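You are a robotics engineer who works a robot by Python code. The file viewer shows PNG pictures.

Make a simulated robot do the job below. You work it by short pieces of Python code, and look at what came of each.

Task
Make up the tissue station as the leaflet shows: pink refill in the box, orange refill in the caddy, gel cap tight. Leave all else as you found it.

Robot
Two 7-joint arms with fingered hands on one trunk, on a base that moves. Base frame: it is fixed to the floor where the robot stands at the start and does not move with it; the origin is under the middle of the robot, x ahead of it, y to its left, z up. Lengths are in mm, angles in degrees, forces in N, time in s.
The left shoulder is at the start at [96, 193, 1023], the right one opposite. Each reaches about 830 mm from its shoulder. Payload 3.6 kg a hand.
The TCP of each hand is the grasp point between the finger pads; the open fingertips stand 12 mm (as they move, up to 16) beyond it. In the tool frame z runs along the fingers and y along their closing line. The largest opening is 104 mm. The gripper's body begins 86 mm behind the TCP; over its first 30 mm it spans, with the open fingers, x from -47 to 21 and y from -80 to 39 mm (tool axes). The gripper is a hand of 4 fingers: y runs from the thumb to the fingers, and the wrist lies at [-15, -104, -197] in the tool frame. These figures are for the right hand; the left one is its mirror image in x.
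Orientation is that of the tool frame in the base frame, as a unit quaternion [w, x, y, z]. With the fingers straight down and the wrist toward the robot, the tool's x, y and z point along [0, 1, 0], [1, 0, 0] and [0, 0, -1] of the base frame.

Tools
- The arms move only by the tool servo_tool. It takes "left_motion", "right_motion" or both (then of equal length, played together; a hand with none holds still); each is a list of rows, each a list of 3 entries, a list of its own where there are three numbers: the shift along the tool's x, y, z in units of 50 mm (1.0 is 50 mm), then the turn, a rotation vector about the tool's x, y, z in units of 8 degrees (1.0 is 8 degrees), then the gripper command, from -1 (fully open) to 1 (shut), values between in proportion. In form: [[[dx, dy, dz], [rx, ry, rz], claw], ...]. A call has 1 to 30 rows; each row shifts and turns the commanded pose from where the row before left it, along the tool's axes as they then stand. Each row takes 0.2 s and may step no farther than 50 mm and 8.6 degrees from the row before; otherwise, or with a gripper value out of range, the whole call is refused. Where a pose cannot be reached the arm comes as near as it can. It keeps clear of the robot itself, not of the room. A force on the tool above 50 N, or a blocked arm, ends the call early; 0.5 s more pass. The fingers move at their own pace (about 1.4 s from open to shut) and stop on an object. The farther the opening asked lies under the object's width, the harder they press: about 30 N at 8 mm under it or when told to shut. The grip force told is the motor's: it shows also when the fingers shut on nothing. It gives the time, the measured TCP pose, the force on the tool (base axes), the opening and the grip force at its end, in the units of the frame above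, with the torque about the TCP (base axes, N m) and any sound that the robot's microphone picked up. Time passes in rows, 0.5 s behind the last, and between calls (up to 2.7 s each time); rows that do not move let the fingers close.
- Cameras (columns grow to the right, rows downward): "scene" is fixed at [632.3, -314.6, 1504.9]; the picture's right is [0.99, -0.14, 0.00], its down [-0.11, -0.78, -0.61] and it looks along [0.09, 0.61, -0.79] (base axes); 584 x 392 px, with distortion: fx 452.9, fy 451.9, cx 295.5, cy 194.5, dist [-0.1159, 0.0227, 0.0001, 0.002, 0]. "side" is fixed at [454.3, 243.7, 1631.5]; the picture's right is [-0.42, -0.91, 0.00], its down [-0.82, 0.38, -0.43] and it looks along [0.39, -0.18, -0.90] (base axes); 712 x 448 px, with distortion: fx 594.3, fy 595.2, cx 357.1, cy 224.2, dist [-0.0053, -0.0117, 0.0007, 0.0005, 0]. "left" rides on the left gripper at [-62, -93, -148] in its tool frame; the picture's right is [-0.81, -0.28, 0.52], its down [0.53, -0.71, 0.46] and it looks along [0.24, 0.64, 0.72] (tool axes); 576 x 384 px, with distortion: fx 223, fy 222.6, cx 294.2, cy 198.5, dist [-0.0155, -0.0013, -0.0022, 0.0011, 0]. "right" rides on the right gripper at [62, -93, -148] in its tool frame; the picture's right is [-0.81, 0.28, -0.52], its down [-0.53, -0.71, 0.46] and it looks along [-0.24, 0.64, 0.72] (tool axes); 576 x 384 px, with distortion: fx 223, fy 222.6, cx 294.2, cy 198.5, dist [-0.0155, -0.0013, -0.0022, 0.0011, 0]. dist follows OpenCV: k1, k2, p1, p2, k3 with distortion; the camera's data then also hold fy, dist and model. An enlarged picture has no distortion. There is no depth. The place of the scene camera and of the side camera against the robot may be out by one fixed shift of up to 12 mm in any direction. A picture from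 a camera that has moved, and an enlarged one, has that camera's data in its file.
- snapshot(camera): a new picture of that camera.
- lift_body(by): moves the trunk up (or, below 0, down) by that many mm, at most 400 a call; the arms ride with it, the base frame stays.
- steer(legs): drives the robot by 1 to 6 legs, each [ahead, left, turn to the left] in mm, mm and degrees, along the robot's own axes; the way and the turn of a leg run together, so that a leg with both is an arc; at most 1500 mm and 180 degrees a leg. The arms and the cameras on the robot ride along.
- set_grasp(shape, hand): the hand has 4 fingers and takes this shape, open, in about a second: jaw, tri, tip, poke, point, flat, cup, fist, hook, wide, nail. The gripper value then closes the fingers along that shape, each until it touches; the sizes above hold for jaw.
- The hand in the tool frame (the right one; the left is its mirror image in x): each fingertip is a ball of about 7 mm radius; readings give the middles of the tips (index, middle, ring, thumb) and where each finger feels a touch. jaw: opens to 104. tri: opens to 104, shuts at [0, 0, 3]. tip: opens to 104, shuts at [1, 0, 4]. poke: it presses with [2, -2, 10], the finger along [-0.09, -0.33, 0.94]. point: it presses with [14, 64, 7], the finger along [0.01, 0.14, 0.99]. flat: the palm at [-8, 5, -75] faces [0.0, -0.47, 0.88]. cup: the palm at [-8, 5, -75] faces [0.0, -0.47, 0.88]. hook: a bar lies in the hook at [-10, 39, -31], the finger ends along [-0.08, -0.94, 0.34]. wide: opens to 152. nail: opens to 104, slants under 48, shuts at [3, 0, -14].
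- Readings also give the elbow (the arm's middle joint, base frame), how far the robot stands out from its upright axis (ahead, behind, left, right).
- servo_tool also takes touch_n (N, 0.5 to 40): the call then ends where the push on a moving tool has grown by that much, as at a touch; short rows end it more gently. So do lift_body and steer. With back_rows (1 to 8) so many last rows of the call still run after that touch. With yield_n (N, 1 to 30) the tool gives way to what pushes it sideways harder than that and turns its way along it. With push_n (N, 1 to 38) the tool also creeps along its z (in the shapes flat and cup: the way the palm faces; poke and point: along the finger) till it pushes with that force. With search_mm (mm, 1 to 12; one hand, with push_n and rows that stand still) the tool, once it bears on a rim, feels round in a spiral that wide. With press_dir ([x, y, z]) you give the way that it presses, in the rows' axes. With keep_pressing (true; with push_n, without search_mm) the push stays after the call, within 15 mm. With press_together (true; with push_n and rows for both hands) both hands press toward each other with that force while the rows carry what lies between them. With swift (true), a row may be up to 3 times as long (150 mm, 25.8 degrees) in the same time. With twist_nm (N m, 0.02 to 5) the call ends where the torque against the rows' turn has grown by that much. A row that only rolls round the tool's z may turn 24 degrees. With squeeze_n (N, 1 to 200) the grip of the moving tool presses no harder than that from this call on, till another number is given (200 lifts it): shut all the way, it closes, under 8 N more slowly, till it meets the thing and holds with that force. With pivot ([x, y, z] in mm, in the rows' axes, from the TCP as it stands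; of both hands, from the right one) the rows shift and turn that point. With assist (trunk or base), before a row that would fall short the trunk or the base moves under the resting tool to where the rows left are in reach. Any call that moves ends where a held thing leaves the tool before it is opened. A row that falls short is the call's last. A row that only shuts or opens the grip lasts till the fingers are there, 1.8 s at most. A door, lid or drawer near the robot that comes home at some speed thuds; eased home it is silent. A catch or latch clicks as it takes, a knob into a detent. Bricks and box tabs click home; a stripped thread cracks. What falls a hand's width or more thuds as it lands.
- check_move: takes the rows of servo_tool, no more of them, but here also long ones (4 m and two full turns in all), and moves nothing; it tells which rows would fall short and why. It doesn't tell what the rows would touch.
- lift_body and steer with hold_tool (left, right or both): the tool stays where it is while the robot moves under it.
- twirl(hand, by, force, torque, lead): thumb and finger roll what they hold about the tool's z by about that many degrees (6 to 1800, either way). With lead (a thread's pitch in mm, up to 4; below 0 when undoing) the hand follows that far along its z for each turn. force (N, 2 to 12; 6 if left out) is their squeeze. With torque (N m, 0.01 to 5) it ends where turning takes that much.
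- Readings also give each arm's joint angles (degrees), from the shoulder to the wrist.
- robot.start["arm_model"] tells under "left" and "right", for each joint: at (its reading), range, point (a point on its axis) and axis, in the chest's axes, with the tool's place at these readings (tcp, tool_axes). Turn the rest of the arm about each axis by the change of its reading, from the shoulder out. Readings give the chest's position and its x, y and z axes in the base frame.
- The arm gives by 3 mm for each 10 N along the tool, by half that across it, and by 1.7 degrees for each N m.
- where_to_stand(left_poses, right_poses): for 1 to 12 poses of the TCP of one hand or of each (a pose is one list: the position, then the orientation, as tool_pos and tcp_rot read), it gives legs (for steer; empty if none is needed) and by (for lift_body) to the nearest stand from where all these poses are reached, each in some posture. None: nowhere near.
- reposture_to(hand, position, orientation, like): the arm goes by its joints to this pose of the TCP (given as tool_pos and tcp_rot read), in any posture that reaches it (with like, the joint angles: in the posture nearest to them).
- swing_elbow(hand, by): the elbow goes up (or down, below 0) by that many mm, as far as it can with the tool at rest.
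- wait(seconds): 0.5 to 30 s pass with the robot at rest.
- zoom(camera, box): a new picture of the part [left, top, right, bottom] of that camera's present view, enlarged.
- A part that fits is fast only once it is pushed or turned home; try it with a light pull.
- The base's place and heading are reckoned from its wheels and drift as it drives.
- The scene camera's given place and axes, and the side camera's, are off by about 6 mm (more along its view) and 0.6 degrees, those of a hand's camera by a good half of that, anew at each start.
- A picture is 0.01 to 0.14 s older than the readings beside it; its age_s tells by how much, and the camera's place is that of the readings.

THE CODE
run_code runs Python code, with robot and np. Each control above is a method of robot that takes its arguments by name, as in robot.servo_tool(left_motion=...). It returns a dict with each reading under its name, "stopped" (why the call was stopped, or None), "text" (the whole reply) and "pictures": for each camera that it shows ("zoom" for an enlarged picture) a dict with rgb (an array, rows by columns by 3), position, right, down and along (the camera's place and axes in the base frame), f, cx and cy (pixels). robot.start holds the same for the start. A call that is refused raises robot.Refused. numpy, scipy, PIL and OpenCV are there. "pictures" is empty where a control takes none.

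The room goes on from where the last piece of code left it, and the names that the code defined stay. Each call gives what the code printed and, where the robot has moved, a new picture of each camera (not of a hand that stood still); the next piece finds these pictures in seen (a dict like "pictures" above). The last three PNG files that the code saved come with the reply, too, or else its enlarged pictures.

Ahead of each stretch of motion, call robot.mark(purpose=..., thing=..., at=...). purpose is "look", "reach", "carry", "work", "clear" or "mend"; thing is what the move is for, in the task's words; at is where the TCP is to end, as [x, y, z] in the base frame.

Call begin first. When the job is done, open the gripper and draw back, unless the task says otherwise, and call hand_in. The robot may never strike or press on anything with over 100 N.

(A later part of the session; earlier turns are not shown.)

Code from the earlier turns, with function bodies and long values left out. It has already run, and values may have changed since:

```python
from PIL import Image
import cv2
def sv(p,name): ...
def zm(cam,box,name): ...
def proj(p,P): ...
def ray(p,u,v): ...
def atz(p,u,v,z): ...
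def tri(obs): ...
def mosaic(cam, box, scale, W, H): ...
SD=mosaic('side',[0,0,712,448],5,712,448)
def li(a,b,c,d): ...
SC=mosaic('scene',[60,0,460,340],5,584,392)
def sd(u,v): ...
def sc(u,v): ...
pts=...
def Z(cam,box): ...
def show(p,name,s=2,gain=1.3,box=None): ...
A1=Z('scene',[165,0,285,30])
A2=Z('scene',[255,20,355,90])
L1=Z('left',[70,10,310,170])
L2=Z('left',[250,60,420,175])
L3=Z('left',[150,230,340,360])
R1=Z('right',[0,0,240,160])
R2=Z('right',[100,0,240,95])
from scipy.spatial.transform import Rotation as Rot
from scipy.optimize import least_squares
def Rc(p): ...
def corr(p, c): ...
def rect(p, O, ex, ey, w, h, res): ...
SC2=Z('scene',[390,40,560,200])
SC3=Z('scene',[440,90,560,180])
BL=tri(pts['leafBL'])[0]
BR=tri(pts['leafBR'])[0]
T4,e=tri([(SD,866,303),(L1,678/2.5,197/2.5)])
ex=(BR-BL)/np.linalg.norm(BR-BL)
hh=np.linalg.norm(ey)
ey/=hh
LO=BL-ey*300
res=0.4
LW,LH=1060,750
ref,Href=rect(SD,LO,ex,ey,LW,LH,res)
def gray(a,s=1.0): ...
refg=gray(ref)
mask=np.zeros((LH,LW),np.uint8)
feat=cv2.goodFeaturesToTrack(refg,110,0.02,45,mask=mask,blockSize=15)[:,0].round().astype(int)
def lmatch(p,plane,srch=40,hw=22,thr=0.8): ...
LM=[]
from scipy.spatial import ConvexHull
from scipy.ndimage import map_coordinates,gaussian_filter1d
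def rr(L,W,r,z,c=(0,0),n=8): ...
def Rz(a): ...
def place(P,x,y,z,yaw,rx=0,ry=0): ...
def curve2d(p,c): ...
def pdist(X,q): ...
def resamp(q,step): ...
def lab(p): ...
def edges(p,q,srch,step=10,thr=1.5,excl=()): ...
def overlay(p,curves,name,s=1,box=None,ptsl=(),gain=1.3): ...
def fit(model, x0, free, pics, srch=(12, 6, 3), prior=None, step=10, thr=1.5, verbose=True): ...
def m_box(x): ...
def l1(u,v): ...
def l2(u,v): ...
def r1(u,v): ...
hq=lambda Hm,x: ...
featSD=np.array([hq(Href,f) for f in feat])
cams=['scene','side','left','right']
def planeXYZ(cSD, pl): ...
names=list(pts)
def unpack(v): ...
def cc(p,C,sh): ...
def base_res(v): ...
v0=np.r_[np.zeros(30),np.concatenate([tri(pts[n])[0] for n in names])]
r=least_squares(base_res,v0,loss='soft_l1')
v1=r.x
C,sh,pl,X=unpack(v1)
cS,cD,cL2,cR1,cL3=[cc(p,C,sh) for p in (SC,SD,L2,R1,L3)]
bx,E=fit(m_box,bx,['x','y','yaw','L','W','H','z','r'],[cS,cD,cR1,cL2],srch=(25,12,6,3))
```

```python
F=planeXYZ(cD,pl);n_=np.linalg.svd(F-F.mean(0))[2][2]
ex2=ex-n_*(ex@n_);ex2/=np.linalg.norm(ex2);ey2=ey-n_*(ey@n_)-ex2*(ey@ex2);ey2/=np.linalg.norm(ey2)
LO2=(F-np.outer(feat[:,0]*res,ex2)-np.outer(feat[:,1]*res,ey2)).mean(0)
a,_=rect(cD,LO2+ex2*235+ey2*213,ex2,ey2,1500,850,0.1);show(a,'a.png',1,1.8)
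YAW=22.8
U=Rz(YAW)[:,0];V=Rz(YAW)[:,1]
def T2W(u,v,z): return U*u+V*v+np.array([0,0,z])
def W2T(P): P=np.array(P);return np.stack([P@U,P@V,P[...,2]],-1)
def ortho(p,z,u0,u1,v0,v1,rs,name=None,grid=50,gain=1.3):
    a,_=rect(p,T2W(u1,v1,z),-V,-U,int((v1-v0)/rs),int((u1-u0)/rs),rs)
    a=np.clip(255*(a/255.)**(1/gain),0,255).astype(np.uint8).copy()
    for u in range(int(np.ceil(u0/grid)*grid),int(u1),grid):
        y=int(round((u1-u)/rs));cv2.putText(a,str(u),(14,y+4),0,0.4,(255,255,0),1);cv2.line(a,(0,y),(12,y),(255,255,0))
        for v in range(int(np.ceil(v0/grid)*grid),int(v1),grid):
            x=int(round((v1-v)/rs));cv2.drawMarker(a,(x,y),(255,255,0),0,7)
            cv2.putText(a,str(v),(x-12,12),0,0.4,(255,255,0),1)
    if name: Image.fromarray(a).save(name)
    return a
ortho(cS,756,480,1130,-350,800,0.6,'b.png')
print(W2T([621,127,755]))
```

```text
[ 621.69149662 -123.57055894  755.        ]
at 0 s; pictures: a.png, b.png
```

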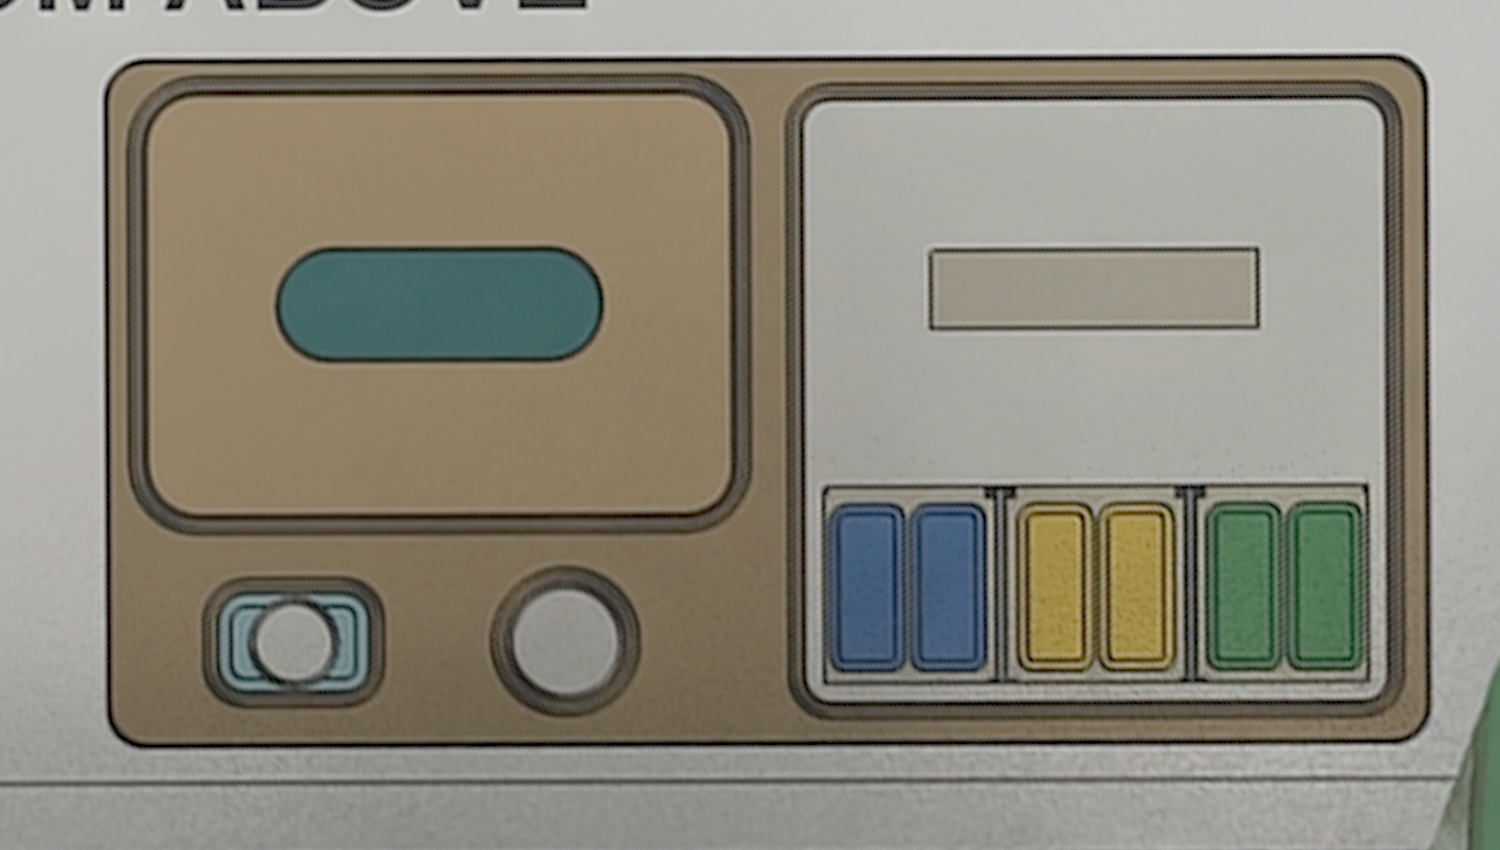

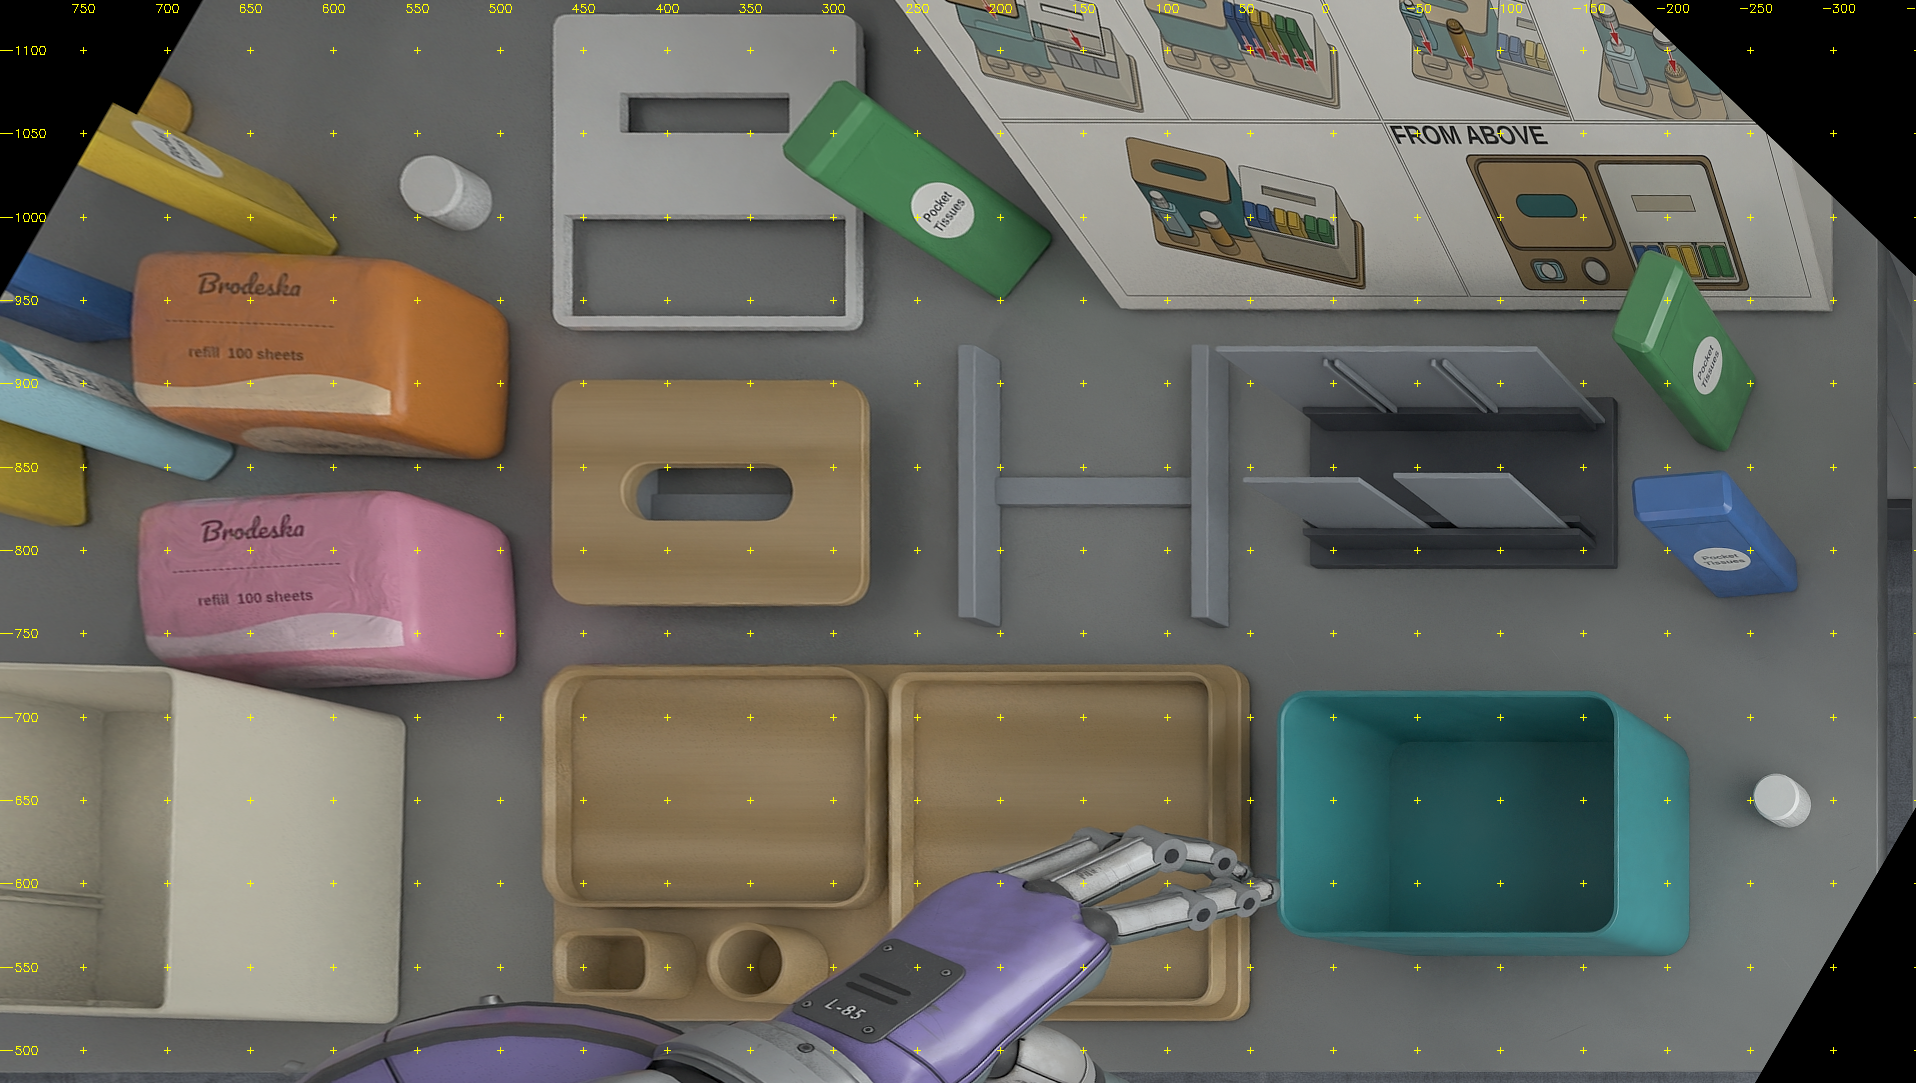

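```python
def pT(P,x): # x has u,v,z,yaw (table frame)
    return place(P,*T2W(x['u'],x['v'],x['z']),YAW+x['yaw'],x.get('rx',0),x.get('ry',0))
def prism(L,W,r,z0,z1,c=(0,0)): return np.vstack([rr(L,W,r,z0,c),rr(L,W,r,z1,c)])
def m_box(x): return [('hull',pT(prism(x['L'],x['W'],x['r'],0,x['H']),x))]
def m_obox(x): return m_box(x)+[('loop',pT(rr(x['L']-2*x['t'],x['W']-2*x['t'],max(.5,x['r']-x['t']),x['H']),x))]
def soft(L,W,H,r,e):
    return np.vstack([rr(L-2*e*(1-np.sin(a)),W-2*e*(1-np.sin(a)),max(.3,r-e*(1-np.sin(a))),z) for a in np.linspace(0,np.pi/2,5) for z in (e*(1-np.cos(a)),H-e*(1-np.cos(a)))])
def m_soft(x): return [('hull',pT(soft(x['L'],x['W'],x['H'],x['r'],x['e']),x))]
ZT=755
cad=dict(u=608,v=648,z=ZT,yaw=0,L=185,W=179,r=8,H=85,t=3)
cad,E=fit(m_box,cad,['u','v','yaw','H','L','W','r'],[cS],srch=(25,12,6,3))
pink=dict(u=767,v=558,z=ZT,yaw=2,L=88,W=135,r=12,H=52,e=8)
pink,E=fit(m_soft,pink,['u','v','yaw','H','L','W','r','e'],[cS],srch=(20,12,6,3))
org=dict(pink,u=898,v=562,yaw=-1)
org,E=fit(m_soft,org,['u','v','yaw','H','L','W','r','e'],[cS],srch=(20,12,6,3))
def m_wl(x): return [('hull',pT(prism(x['L'],x['W'],x['r'],-x['t'],0),x)),('loop',pT(rr(35,100,17.4,0),x))]
wl=dict(u=823,v=352,z=ZT+22,yaw=0,L=130,W=179,r=14,t=5)
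wl,E=fit(m_wl,wl,['u','v','yaw','z','t'],[cS],srch=(12,6,3))
def m_cl(x): return [('hull',pT(prism(185,179,7,-x['t'],0),x)),('loop',pT(rr(24.5,100.7,.1,0,(34.7,0)),x)),('loop',pT(rr(60.5,167,.1,0,(-56,0)),x))]
cl=dict(u=1020,v=366,z=ZT+9,yaw=0,t=4)
cl,E=fit(m_cl,cl,['u','v','yaw','z','t'],[cS],srch=(12,6,3))
def m_tray(x):
    return [('hull',pT(prism(x['L'],x['W'],12,0,x['t']),x)),
            ('loop',pT(rr(130+2*x['c'],179+2*x['c'],14+x['c'],x['hf'],(29.8,101)),x)),('loop',pT(rr(185+2*x['c'],179+2*x['c'],7+x['c'],x['hf'],(0,-100.2)),x)),
            ('loop',pT(rr(30+2*x['c'],46+2*x['c'],7+x['c'],x['hs'],(-74,145.5)),x)),('loop',pT(rr(38,38,18.9,x['hs'],(-73.7,62)),x))]
tr=dict(u=623,v=254,z=ZT,yaw=0,L=210,W=405,t=8,c=3,hf=20,hs=30)
tr,E=fit(lambda x:m_tray(x)[:1],tr,['u','v','yaw','L','W','t'],[cS,cD],srch=(12,6,3))
overlay(cS,m_box(cad)+m_soft(pink)+m_soft(org)+m_wl(wl)+m_cl(cl),'a.png',1.4,(130,30,1450,600))
overlay(cS,m_tray(tr),'b.png',2,(320,380,1040,1070))
```

```text
{'u': (611.04, 0.26), 'v': (650.1, 1.52), 'yaw': (-1.49, 0.12), 'H': (83.63, 1.55), 'L': (185.38, 0.52), 'W': (178.09, 2.99), 'r': (7.85, 2.21)} n 105 inl 1.0
{'u': (764.7, 0.95), 'v': (561.6, 3.67), 'yaw': (2.91, 0.25), 'H': (52.82, 4.48), 'L': (96.93, 0.73), 'W': (155.11, 3.24), 'r': (18.69, 1.84), 'e': (13.48, 3.36)} n 72 inl 0.92
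{'u': (900.95, 1.23), 'v': (566.43, 3.16), 'yaw': (-2.03, 0.27), 'H': (51.9, 3.86), 'L': (97.08, 0.88), 'W': (156.14, 2.91), 'r': (19.26, 1.93), 'e': (13.2, 3.24)} n 69 inl 0.91
{'u': (827.05, 1.07), 'v': (355.31, 2.68), 'yaw': (0.02, 0.16), 'z': (773.81, 2.0), 't': (6.05, 0.54)} n 111 inl 0.79
{'u': (1020.86, 0.57), 'v': (366.05, 0.99), 'yaw': (-0.04, 0.09), 'z': (765.4, 0.78), 't': (3.87, 0.26)} n 188 inl 0.93
{'u': (623.3, 0.69), 'v': (711.18, 0.09), 'yaw': (0.02, 0.06), 'L': (210.96, 0.4), 'W': (1319.61, 0.04), 't': (8.41, 1.09)} n 107 inl 0.95
at 0 s; pictures: a.png, b.png
```

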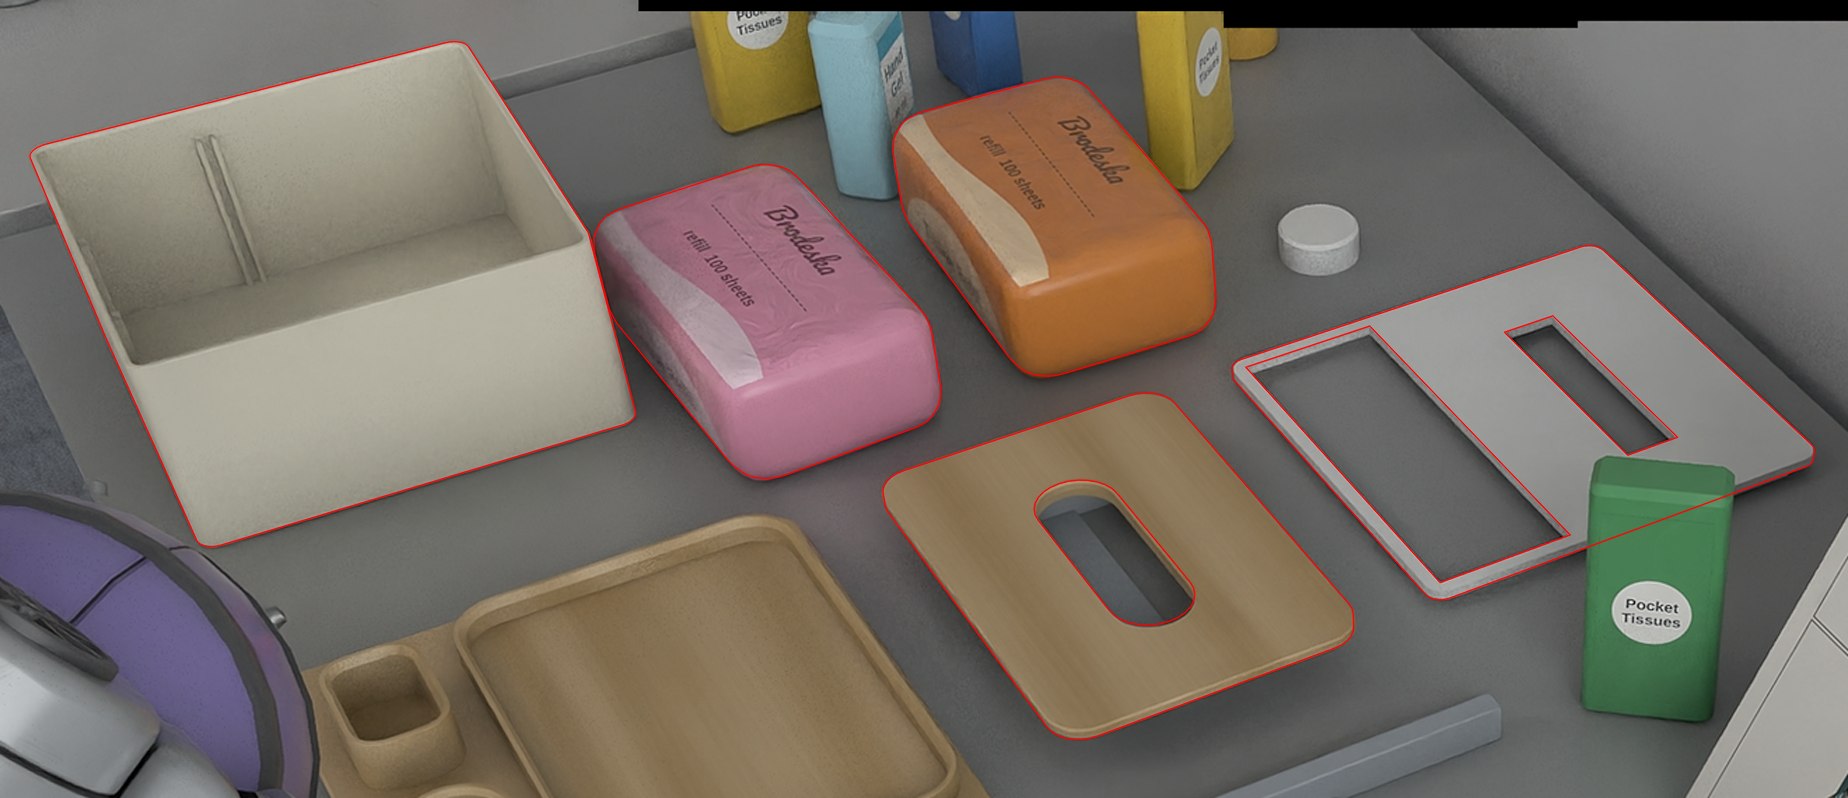

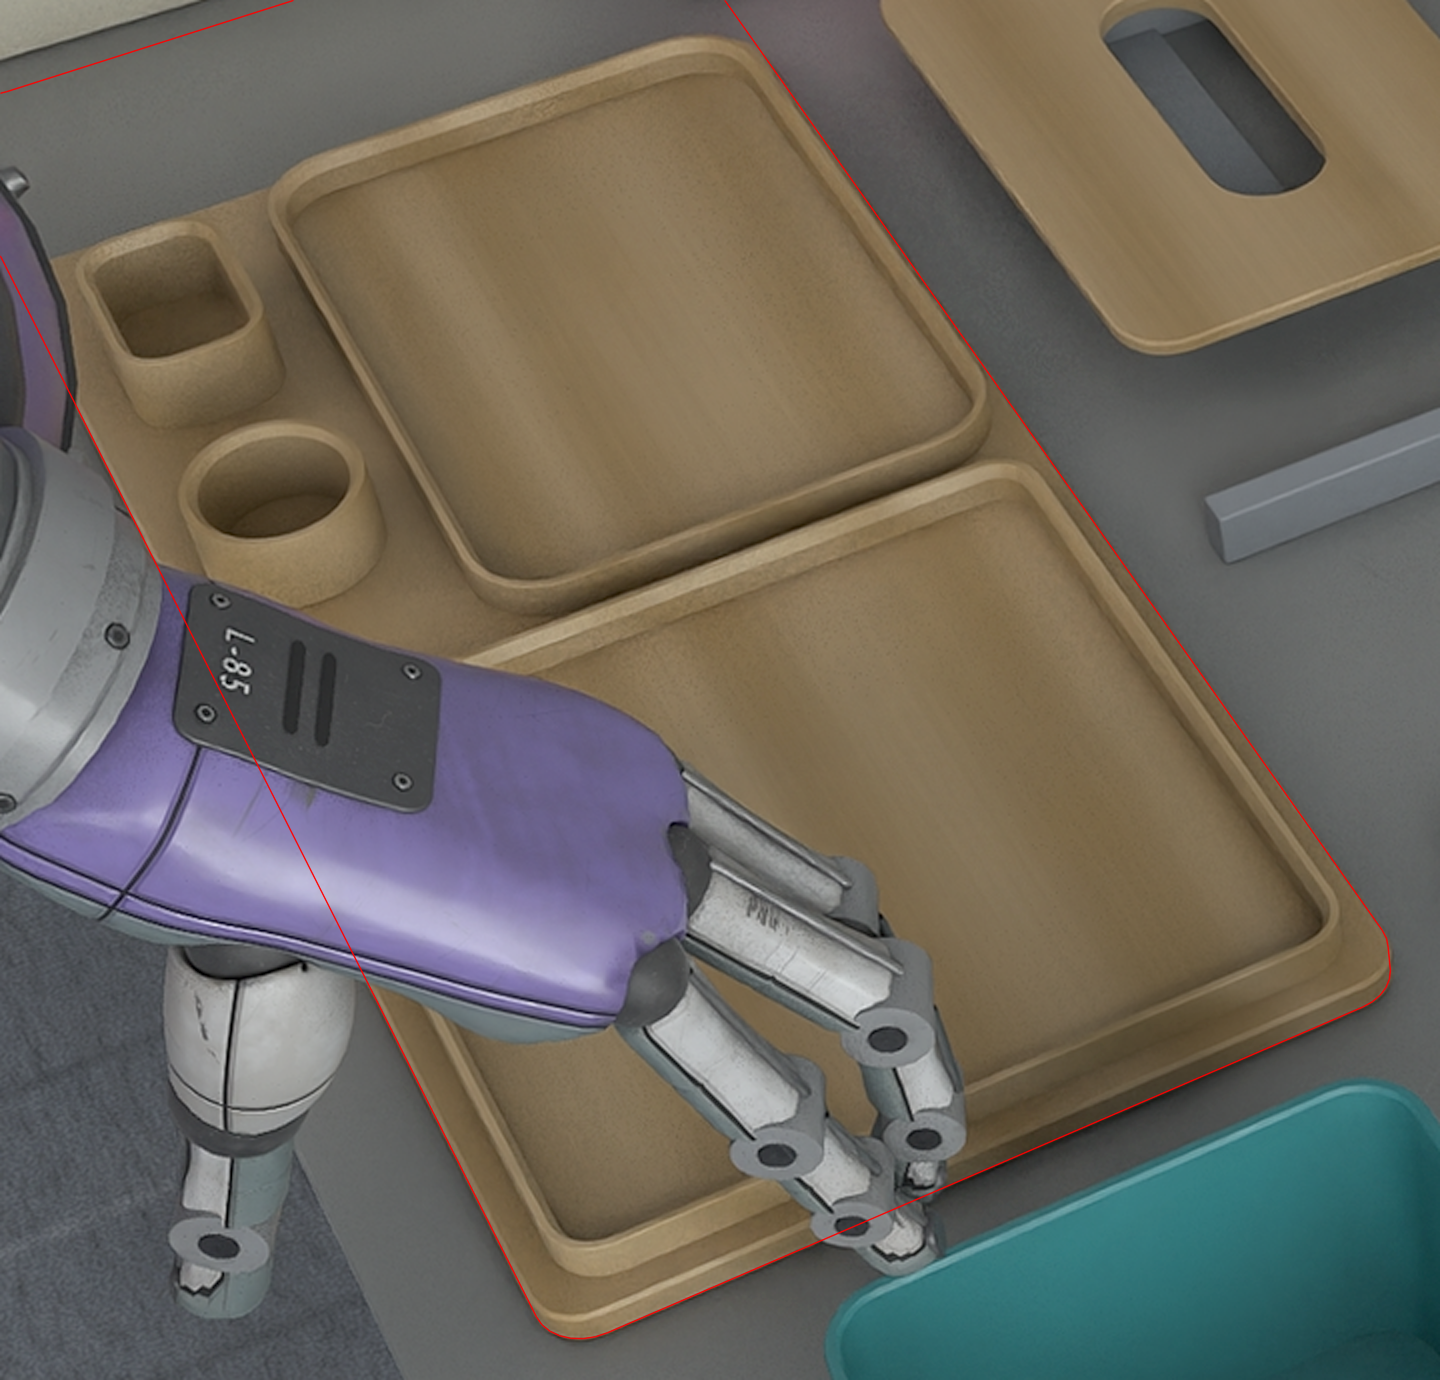

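```python
def m_tray(x):
    return [('hull',pT(prism(x['L'],x['W'],12,0,x['t']),x)),
            ('loop',pT(rr(130.3+2*x['cf'],178.5+2*x['cf'],14+x['cf'],x['t'],(29.8,101))[5:12],x)),
            ('loop',pT(rr(30+2*x['c'],46+2*x['c'],7+x['c'],x['hs'],(-74,145.5)),x)),('loop',pT(rr(2*x['rs'],2*x['rs'],x['rs']-.01,x['hs'],(-73.7,62)),x))]
tr=dict(u=623.3,v=254,z=ZT,yaw=0,L=211,W=406,t=8.4,c=2,cf=1.5,hs=36,rs=19)
tr,E=fit(lambda x:m_tray(x)[:1],tr,['u','v','yaw','L','t'],[cS,cD],srch=(6,3))
tr,E=fit(lambda x:m_tray(x)[2:],tr,['hs','c','rs'],[cS],srch=(10,6,3))
def chamf(L,W,H,c):
    o=lambda L,W,z:rr(L,W,c,z,n=2)
    return np.vstack([o(L-2*c*.7,W-2*c*.7,0),o(L,W,c),o(L,W,H-c),o(L-2*c*.7,W-2*c*.7,H)])
def m_pack(x): return [('hull',pT(chamf(x['L'],x['W'],x['H'],x['c']),x))]
PK={}
b=dict(z=ZT,L=52,W=23,H=103,c=3.5)
for n,g in {'g1':dict(u=972,v=185,yaw=-38),'g2':dict(u=882,v=-238,yaw=-25),'b1':dict(u=785,v=-255,yaw=92)}.items():
    PK[n],E=fit(m_pack,dict(b,**g),['u','v','yaw'],[cS,cD],srch=(25,15,8))
    PK[n],E=fit(m_pack,PK[n],['u','v','yaw','L','W','H','c'],[cS,cD],srch=(6,3))
def m_cyl(x): return [('hull',pT(soft(2*x['R'],2*x['R'],x['H'],x['R']-.01,x['e']),x))]
gcap=dict(zip('uv',W2T([702.3,-1.2,0])),z=ZT,yaw=0,R=13,H=23,e=1)
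gcap,E=fit(m_cyl,gcap,['u','v','R','H','z'],[cS,cD,cR1],srch=(8,4,3),step=5)
cA1=cc(A1,C,sh);cA2=cc(A2,C,sh)
pcap=dict(u=1008,v=520,z=ZT,yaw=0,R=17,H=16,e=1)
pcap,E=fit(m_cyl,pcap,['u','v','R','H'],[cA1,cA2],srch=(8,4,3),step=5)
overlay(cS,m_tray(tr),'a.png',2,(320,380,840,720))
overlay(cS,sum([m_pack(p) for p in PK.values()],[])+m_cyl(gcap),'b.png',0.8,(1150,330,1850,1600))
ortho(cA1,ZT,720,1130,480,900,0.4,'c.png')
```

```text
{'u': (623.43, 0.27), 'v': (254.34, 0.1), 'yaw': (0.01, 0.06), 'L': (211.01, 0.39), 't': (8.29, 1.04)} n 106 inl 0.98
code10:74: RuntimeWarning: Mean of empty slice.
  print({k:(round(float(x[k]),2),round(float(q),2)) for k,q in zip(free,sg)},'n',len(r.fun),'inl',(abs(r.fun)<1).mean().round(2))
numpy/_core/_methods.py:144: RuntimeWarning: invalid value encountered in scalar divide
  ret = ret.dtype.type(ret / rcount)
{'hs': (36.0, 0.0), 'c': (2.0, 0.0), 'rs': (19.0, 0.0)} n 0 inl nan
{'u': (974.34, 0.08), 'v': (188.33, 0.05), 'yaw': (-37.82, 0.3)} n 141 inl 0.53
{'u': (973.06, 0.17), 'v': (188.07, 0.07), 'yaw': (-39.02, 0.26), 'L': (49.26, 0.89), 'W': (17.38, 0.89), 'H': (106.05, 0.56), 'c': (-0.17, 0.33)} n 144 inl 0.82
{'u': (884.88, 0.09), 'v': (-235.81, 0.07), 'yaw': (-22.53, 0.17)} n 133 inl 0.46
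{'u': (884.45, 0.08), 'v': (-235.6, 0.06), 'yaw': (-22.05, 0.21), 'L': (51.69, 0.35), 'W': (23.12, 0.2), 'H': (106.55, 0.27), 'c': (4.25, 0.32)} n 133 inl 0.86
{'u': (783.99, 0.06), 'v': (-253.64, 0.09), 'yaw': (95.23, 0.22)} n 133 inl 0.57
{'u': (783.8, 0.07), 'v': (-253.42, 0.08), 'yaw': (94.82, 0.23), 'L': (51.18, 0.51), 'W': (22.98, 0.26), 'H': (106.3, 0.38), 'c': (3.44, 0.38)} n 133 inl 0.94
{'u': (647.24, 0.07), 'v': (-273.18, 0.08), 'R': (13.53, 0.09), 'H': (21.75, 0.56), 'z': (756.11, 0.35)} n 143 inl 0.79
{'u': (1009.97, 0.17), 'v': (523.47, 0.29), 'R': (17.75, 0.14), 'H': (14.28, 0.31)} n 78 inl 1.0
at 0 s; pictures: a.png, b.png, c.png
```

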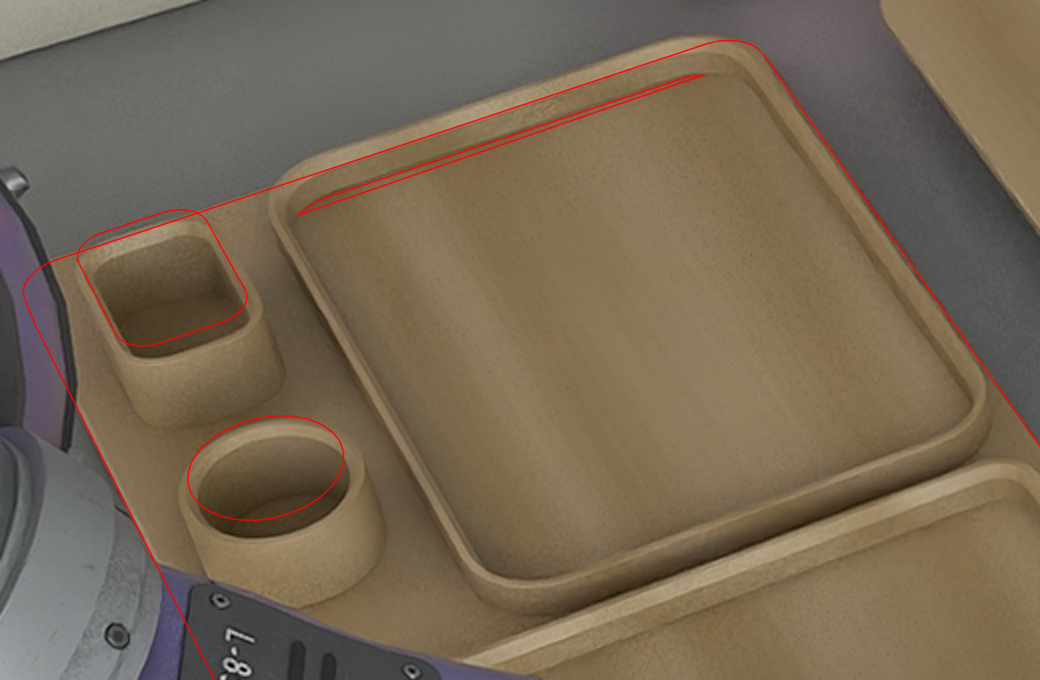

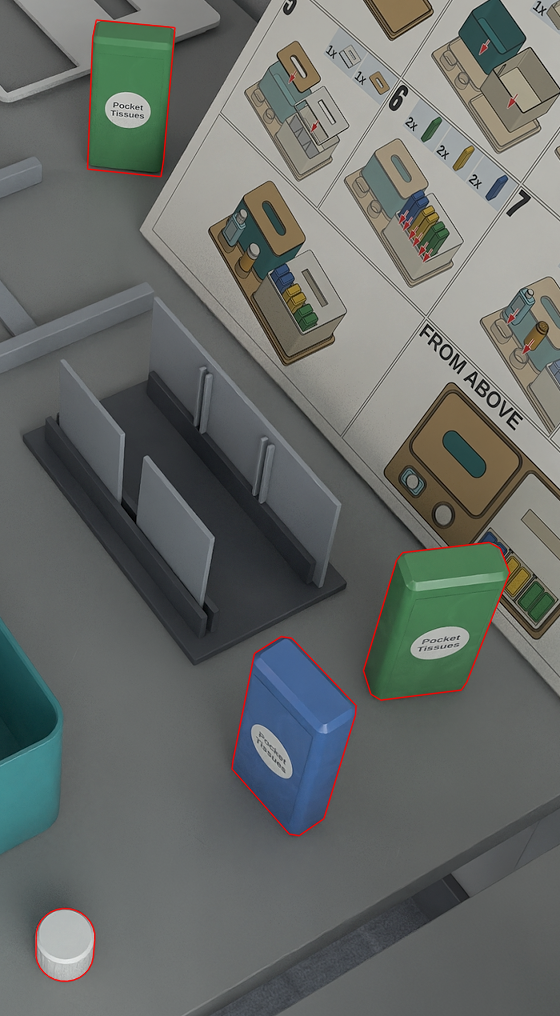

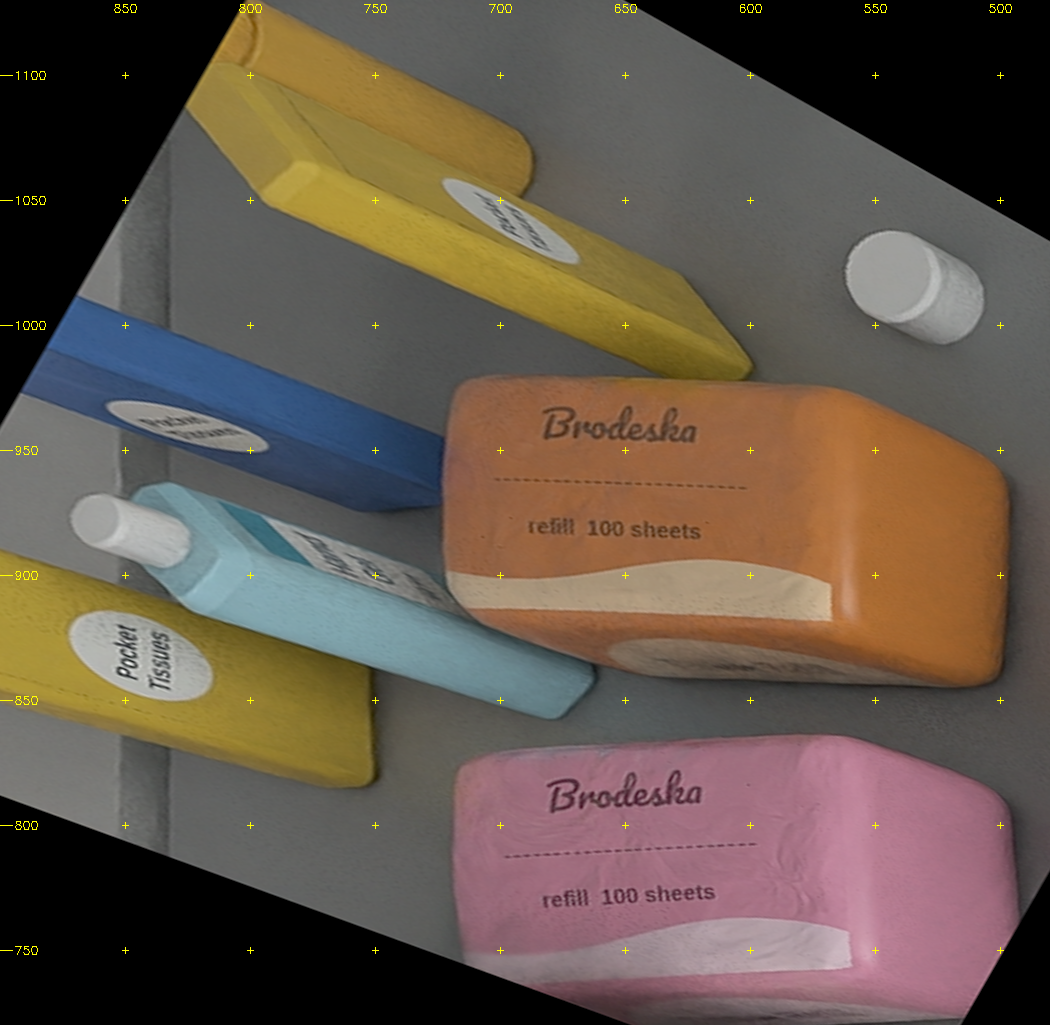

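```python
R0=np.array([[0,1,0],[1,0,0],[0,0,-1.]]).T
def RT(yaw=0,pitch=0,roll=0):
    # tool orientation in TABLE frame: yaw about vertical, pitch>0 = fingers point ahead (wrist drops back), roll about tool y
    return Rz(yaw)@R0@Rot.from_euler('x',-pitch,degrees=True).as_matrix()@Rot.from_euler('y',roll,degrees=True).as_matrix()
print(RT(0,20).round(2))
# table frame <- reported base frame:  P_T = BT_R @ P_B + BT_t
BT=dict(R=Rz(-YAW),t=np.zeros(3))
def toB(p,R): return BT['R'].T@(np.array(p,float)-BT['t']),BT['R'].T@R
def toT(p,R): return BT['R']@np.array(p,float)+BT['t'],BT['R']@R
def quat(R): q=Rot.from_matrix(R).as_quat();return [float(q[3]),*map(float,q[:3])]
def qR(q): return Rot.from_quat([*q[1:],q[0]]).as_matrix()
def pose7(p,R): p,R=toB(p,R);return [*map(float,p),*quat(R)]
def wts(L=None,R=None):
    kw={}
    if L: kw['left_poses']=[pose7(*a) for a in L]
    if R: kw['right_poses']=[pose7(*a) for a in R]
    r=robot.where_to_stand(**kw);print(r['text']);return r
r=wts([((611,738,825),RT(-90)),((623,242,835),RT(-90)),((615,500,900),RT(-90))],[((611,562,825),RT(90)),((623,66,835),RT(90)),((622,-124,820),RT()),((653,355,830),RT()),((653,155,930),RT())])
r=wts([((1018,366,765),RT()),((900,566,785),RT()),((623,154,845),RT()),((549,400,850),RT())])
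r=wts([((1067,703,815),RT(20)),((942,748,850),RT(20))])
r=wts(None,[((877,-75,830),RT()),((810,-115,830),RT(-90)),((600,154,830),RT()),((565,183,830),RT(90))])
print(r.keys())
```

```text
[[ 0.    0.94  0.34]
 [ 1.    0.    0.  ]
 [ 0.    0.34 -0.94]]
legs: [[75.0, 450.0, 0.0]]
by: 100.0
legs: [[75.0, 300.0, 0.0], [0.0, 0.0, -15.0]]
by: -200.0
legs: [[225.0, 450.0, 0.0]]
by: 0.0
legs: [[225.0, 150.0, 0.0], [0.0, 0.0, 15.0]]
by: 0.0
dict_keys(['stopped', 'text', 'legs', 'by', 'pictures'])
at 0 s; pictures: scene, side
```

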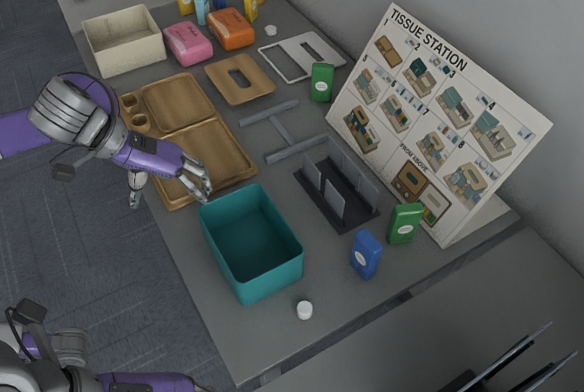

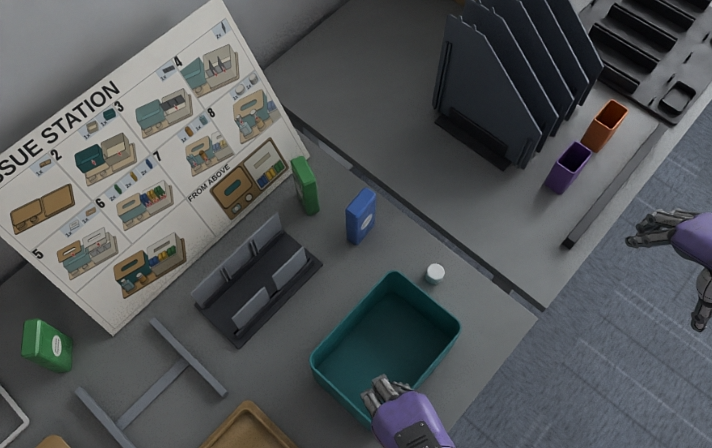

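```python
AM=robot.start['arm_model']
def fk(h,q,full=False):
    m=AM[h];R=np.eye(3);t=np.zeros(3);P=[]
    for a,pt,qi,q0 in zip(m['axis'],m['point'],q,m['at']):
        a=np.array(a)/np.linalg.norm(a);pt=np.array(pt);P.append(R@pt+t)
        th=np.radians(qi-q0);K=np.array([[0,-a[2],a[1]],[a[2],0,-a[0]],[-a[1],a[0],0]]);Ri=np.eye(3)+np.sin(th)*K+(1-np.cos(th))*K@K
        t=t+R@(pt-Ri@pt);R=R@Ri
    p=R@np.array(m['tcp'])+t;Rt=R@np.array(m['tool_axes']).T
    return (p,Rt,np.array(P)) if full else (p,Rt)
def ik(h,p,R,q0=None,mar=3,w=0.02):
    rg=np.array(AM[h]['range']);lo,hi=rg[:,0]+mar,rg[:,1]-mar
    q0=np.clip(AM[h]['at'] if q0 is None else q0,lo+1e-3,hi-1e-3);mid=(lo+hi)/2
    def f(q):
        a,b=fk(h,q);return np.r_[a-p,Rot.from_matrix(b@R.T).as_rotvec()*300,w*40*((q-mid)/(hi-lo)*2)**4]
    r=least_squares(f,q0,bounds=(lo,hi),max_nfev=60)
    return r.x,np.linalg.norm(r.fun[:6])
def chestT(bu,bv,hd,cx,cz,bow):
    Rb=Rz(hd);return np.array([bu,bv,0])+Rb@[cx,0,cz],Rb@Rot.from_euler('y',bow,degrees=True).as_matrix()
def test(ch,items,pr=True):
    out=[]
    for h,p,R in items:
        q,e=ik(h,ch[1].T@(np.array(p)-ch[0]),ch[1].T@R);el=ch[1]@fk(h,q,True)[2][3]+ch[0];out.append(e)
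        if pr: print(h,p,'err %.0f'%e,q.round(0),'elbow',el.round(0))
    return out
S1=[('left',(611,738,825),RT(-90)),('left',(623,242,835),RT(-90)),('left',(615,500,900),RT(-90)),('right',(611,562,825),RT(90)),('right',(623,66,835),RT(90)),('right',(622,-124,820),RT()),('right',(653,355,830),RT()),('right',(653,155,930),RT())]
test(chestT(200,390,0,50,1185,20),S1)
print(robot.start['text'][-600:])
```

```text
left (611, 738, 825) err 0 [ 39.  66. -26.  89. 104. -81. -85.] elbow [ 339.  863. 1056.]
left (623, 242, 835) err 0 [ 75.  11. -73.  91.  67. -63. -19.] elbow [ 530.  614. 1007.]
left (615, 500, 900) err 0 [ 75.  55. -62. 115.  94. -66. -39.] elbow [ 441.  823. 1075.]
right (611, 562, 825) err 15 [ 121.   -5. -133.   93.  -90.    8. -169.] elbow [ 576.  244. 1217.]
right (623, 66, 835) err 129 [  84.   35. -144.    5. -161. -102. -130.] elbow [ 497.   31. 1043.]
right (622, -124, 820) err 4 [   0.  102.  -25.   96.  -90.    7. -169.] elbow [ 312. -110. 1220.]
right (653, 355, 830) err 0 [ 103.   29. -114.  121. -147.   78.  -73.] elbow [ 552.   71. 1133.]
right (653, 155, 930) err 0 [  94.   74.  -84.  134. -133.   69. -113.] elbow [ 380.  -94. 1150.]
[0.0, 0.707, 0.708, 0.001]
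right_ft_force: [0.7, -0.5, 0.3]
right_moment: [-0.04, -0.01, -0.01]
right_width: 103.7
right_grasp_force: 0.1
right_shape: jaw
right_fingertips: [[5.6, 57.5, 2.6], [-10.7, 59.3, 3.9], [-28.5, 58.4, -0.1], [-0.4, -59.8, 1.9]]
right_joint angles: [112.1, 48.5, -42.5, 120.4, -116.1, 108.4, -126.3]
right_elbow: [316.0, -411.9, 987.3]
trunk travel left (down, up): [-250.0, 286.0]
robot x, y, heading: [-1.0, -1.4, -0.0]
stands out: [597.0, 292.0, 461.0, 490.0]
chest position: [79.8, -0.7, 1034.7]
chest axes: [[0.8012, 0.0, -0.5984], [0.0, 1.0, 0.0], [0.5984, 0.0, 0.8012]]
at 0 s; pictures: none, as the robot has not moved
```

```python
ST=dict(robot.start)
def upd(r):
    for k,v in r.items():
        if k not in('pictures',): ST[k]=v
    return r
def cur(h): return toT(ST[h+'_tool_pos'],qR(ST[h+'_tcp_rot']))
def ypr(R):
    y=R[:,1];yaw=np.degrees(np.arctan2(-R[0,0],R[1,0]));M=(Rz(yaw)@R0).T@R
    rv=np.degrees(Rot.from_matrix(M).as_rotvec());return np.array([yaw,-rv[0],rv[1]])
def rep(r,hs=('left','right')):
    upd(r);print('t',r.get('t'),'stopped:',r.get('stopped'))
    for h in hs:
        p,R=cur(h);print(' ',h,p.round(1),'ypr',ypr(R).round(1),'F',(BT['R']@ST[h+'_ft_force']).round(1),'M',(BT['R']@ST[h+'_moment']).round(2),'w',ST[h+'_width'],'g',ST[h+'_grasp_force'],'q',np.round(ST[h+'_joint angles']).astype(int).tolist())
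    known=('t:','left_','right_','trunk travel','robot x','stands out','chest ')
    for l in r['text'].split('\n'):
        if l.strip() and (not l.startswith(known) or 'touch' in l): print('  >',l)
def markT(purpose,thing,p): robot.mark(purpose=purpose,thing=thing,at=[round(float(a),1) for a in toB(p,np.eye(3))[0]])
markT('reach','caddy',(611,738,825))
r=robot.lift_body(by=130);rep(r);print(r['chest position'],r['chest axes'],r['stands out'],r['trunk travel left (down, up)'])
```

```text
t 2.1 stopped: None
  left [ 517.5  -46.  1042.3] ypr [-22.7  -0.2   0. ] F [ 0.3 -0.   0.1] M [-0.   -0.01  0.  ] w 103.7 g 0.0 q [92, 38, -35, 125, 51, -115, 53]
  right [ 406.7 -377.8 1093.4] ypr [-22.8  -0.1  -0.1] F [ 0.5  1.2 -0.1] M [-0.01 -0.02 -0.01] w 103.7 g 0.1 q [112, 50, -52, 115, -114, 102, -127]
[57.1, -0.1, 1155.6] [[0.8683, 0.0, -0.496], [0.0, 1.0, 0.0], [0.496, 0.0, 0.8683]] [597.0, 264.0, 449.0, 492.0] [-380.0, 156.0]
at 2 s; pictures: scene, right, left, side
```

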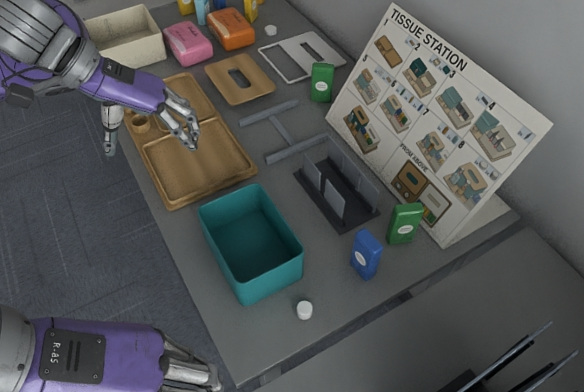

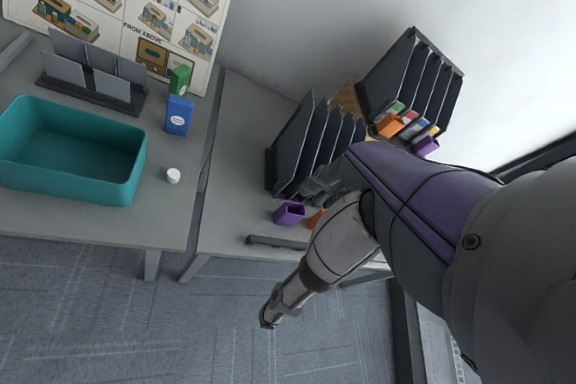

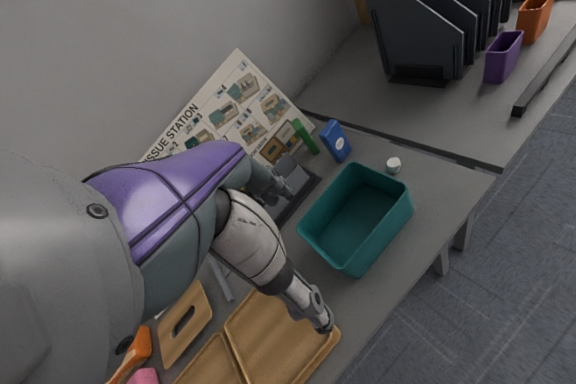

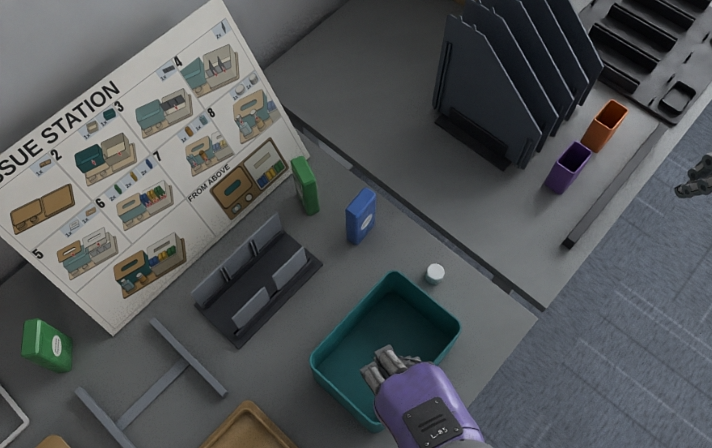

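```python
L4=Z('left',[140,40,380,200]);L5=Z('left',[270,130,440,280]);L6=Z('left',[110,240,350,384])
R3=Z('right',[0,0,230,150]);R4=Z('right',[0,80,200,215])
S4=Z('scene',[130,110,270,215]);S5=Z('scene',[60,285,230,392])
for p in (L4,R3):
    m=lmatch(cc(p,C,sh),(LO2,ex2,ey2),thr=0.7);d=np.array([v[1] for v in m.values()]);print(p['cam'],len(m),d.mean(0)*res if len(m) else 0)
    if len(m)>7: LM.append((p,m))
show(L6,'a.png',2);show(S4,'b.png',2);show(S5,'c.png',2)
qA=[75,55,-62,115,94,-66,-39]
def test(ch,items,pr=True):
    out=[]
    for h,p,R in items:
        q,e=ik(h,ch[1].T@(np.array(p)-ch[0]),ch[1].T@R,qA);el=ch[1]@fk(h,q,True)[2][3]+ch[0];out.append(e)
        if pr: print(h,p,'err %.0f'%e,q.round(0),'elbow',el.round(0))
    return out
test(chestT(200,390,0,57,1155,29.7),S1)
```

```text
left 42 [-1.0104015 -1.4094541]
right 32 [-0.93783873 -3.5475373 ]
left (611, 738, 825) err 0 [ 59.  75. -39.  93. 113. -76. -84.] elbow [ 343.  879. 1069.]
left (623, 242, 835) err 0 [ 94.  13. -80.  95.  73. -59. -13.] elbow [ 557.  624. 1016.]
left (615, 500, 900) err 0 [ 93.  57. -67. 118.  99. -66. -36.] elbow [ 451.  830. 1070.]
right (611, 562, 825) err 0 [ 93.   9. -82.  93.  70. -58. -10.] elbow [ 557.  177. 1010.]
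right (623, 66, 835) err 0 [ 66.  73. -45.  95. 113. -75. -80.] elbow [ 356.  -95. 1069.]
right (622, -124, 820) err 0 [ 38. 102. -46.  99.  97. -15.   2.] elbow [ 288. -112. 1192.]
right (653, 355, 830) err 0 [105.  33. -99. 125.  33. -87.  97.] elbow [ 543.   54. 1070.]
right (653, 155, 930) err 0 [103.  75. -76. 136.  53. -74.  65.] elbow [ 381.  -96. 1121.]
at 2 s; pictures: a.png, b.png, c.png
```

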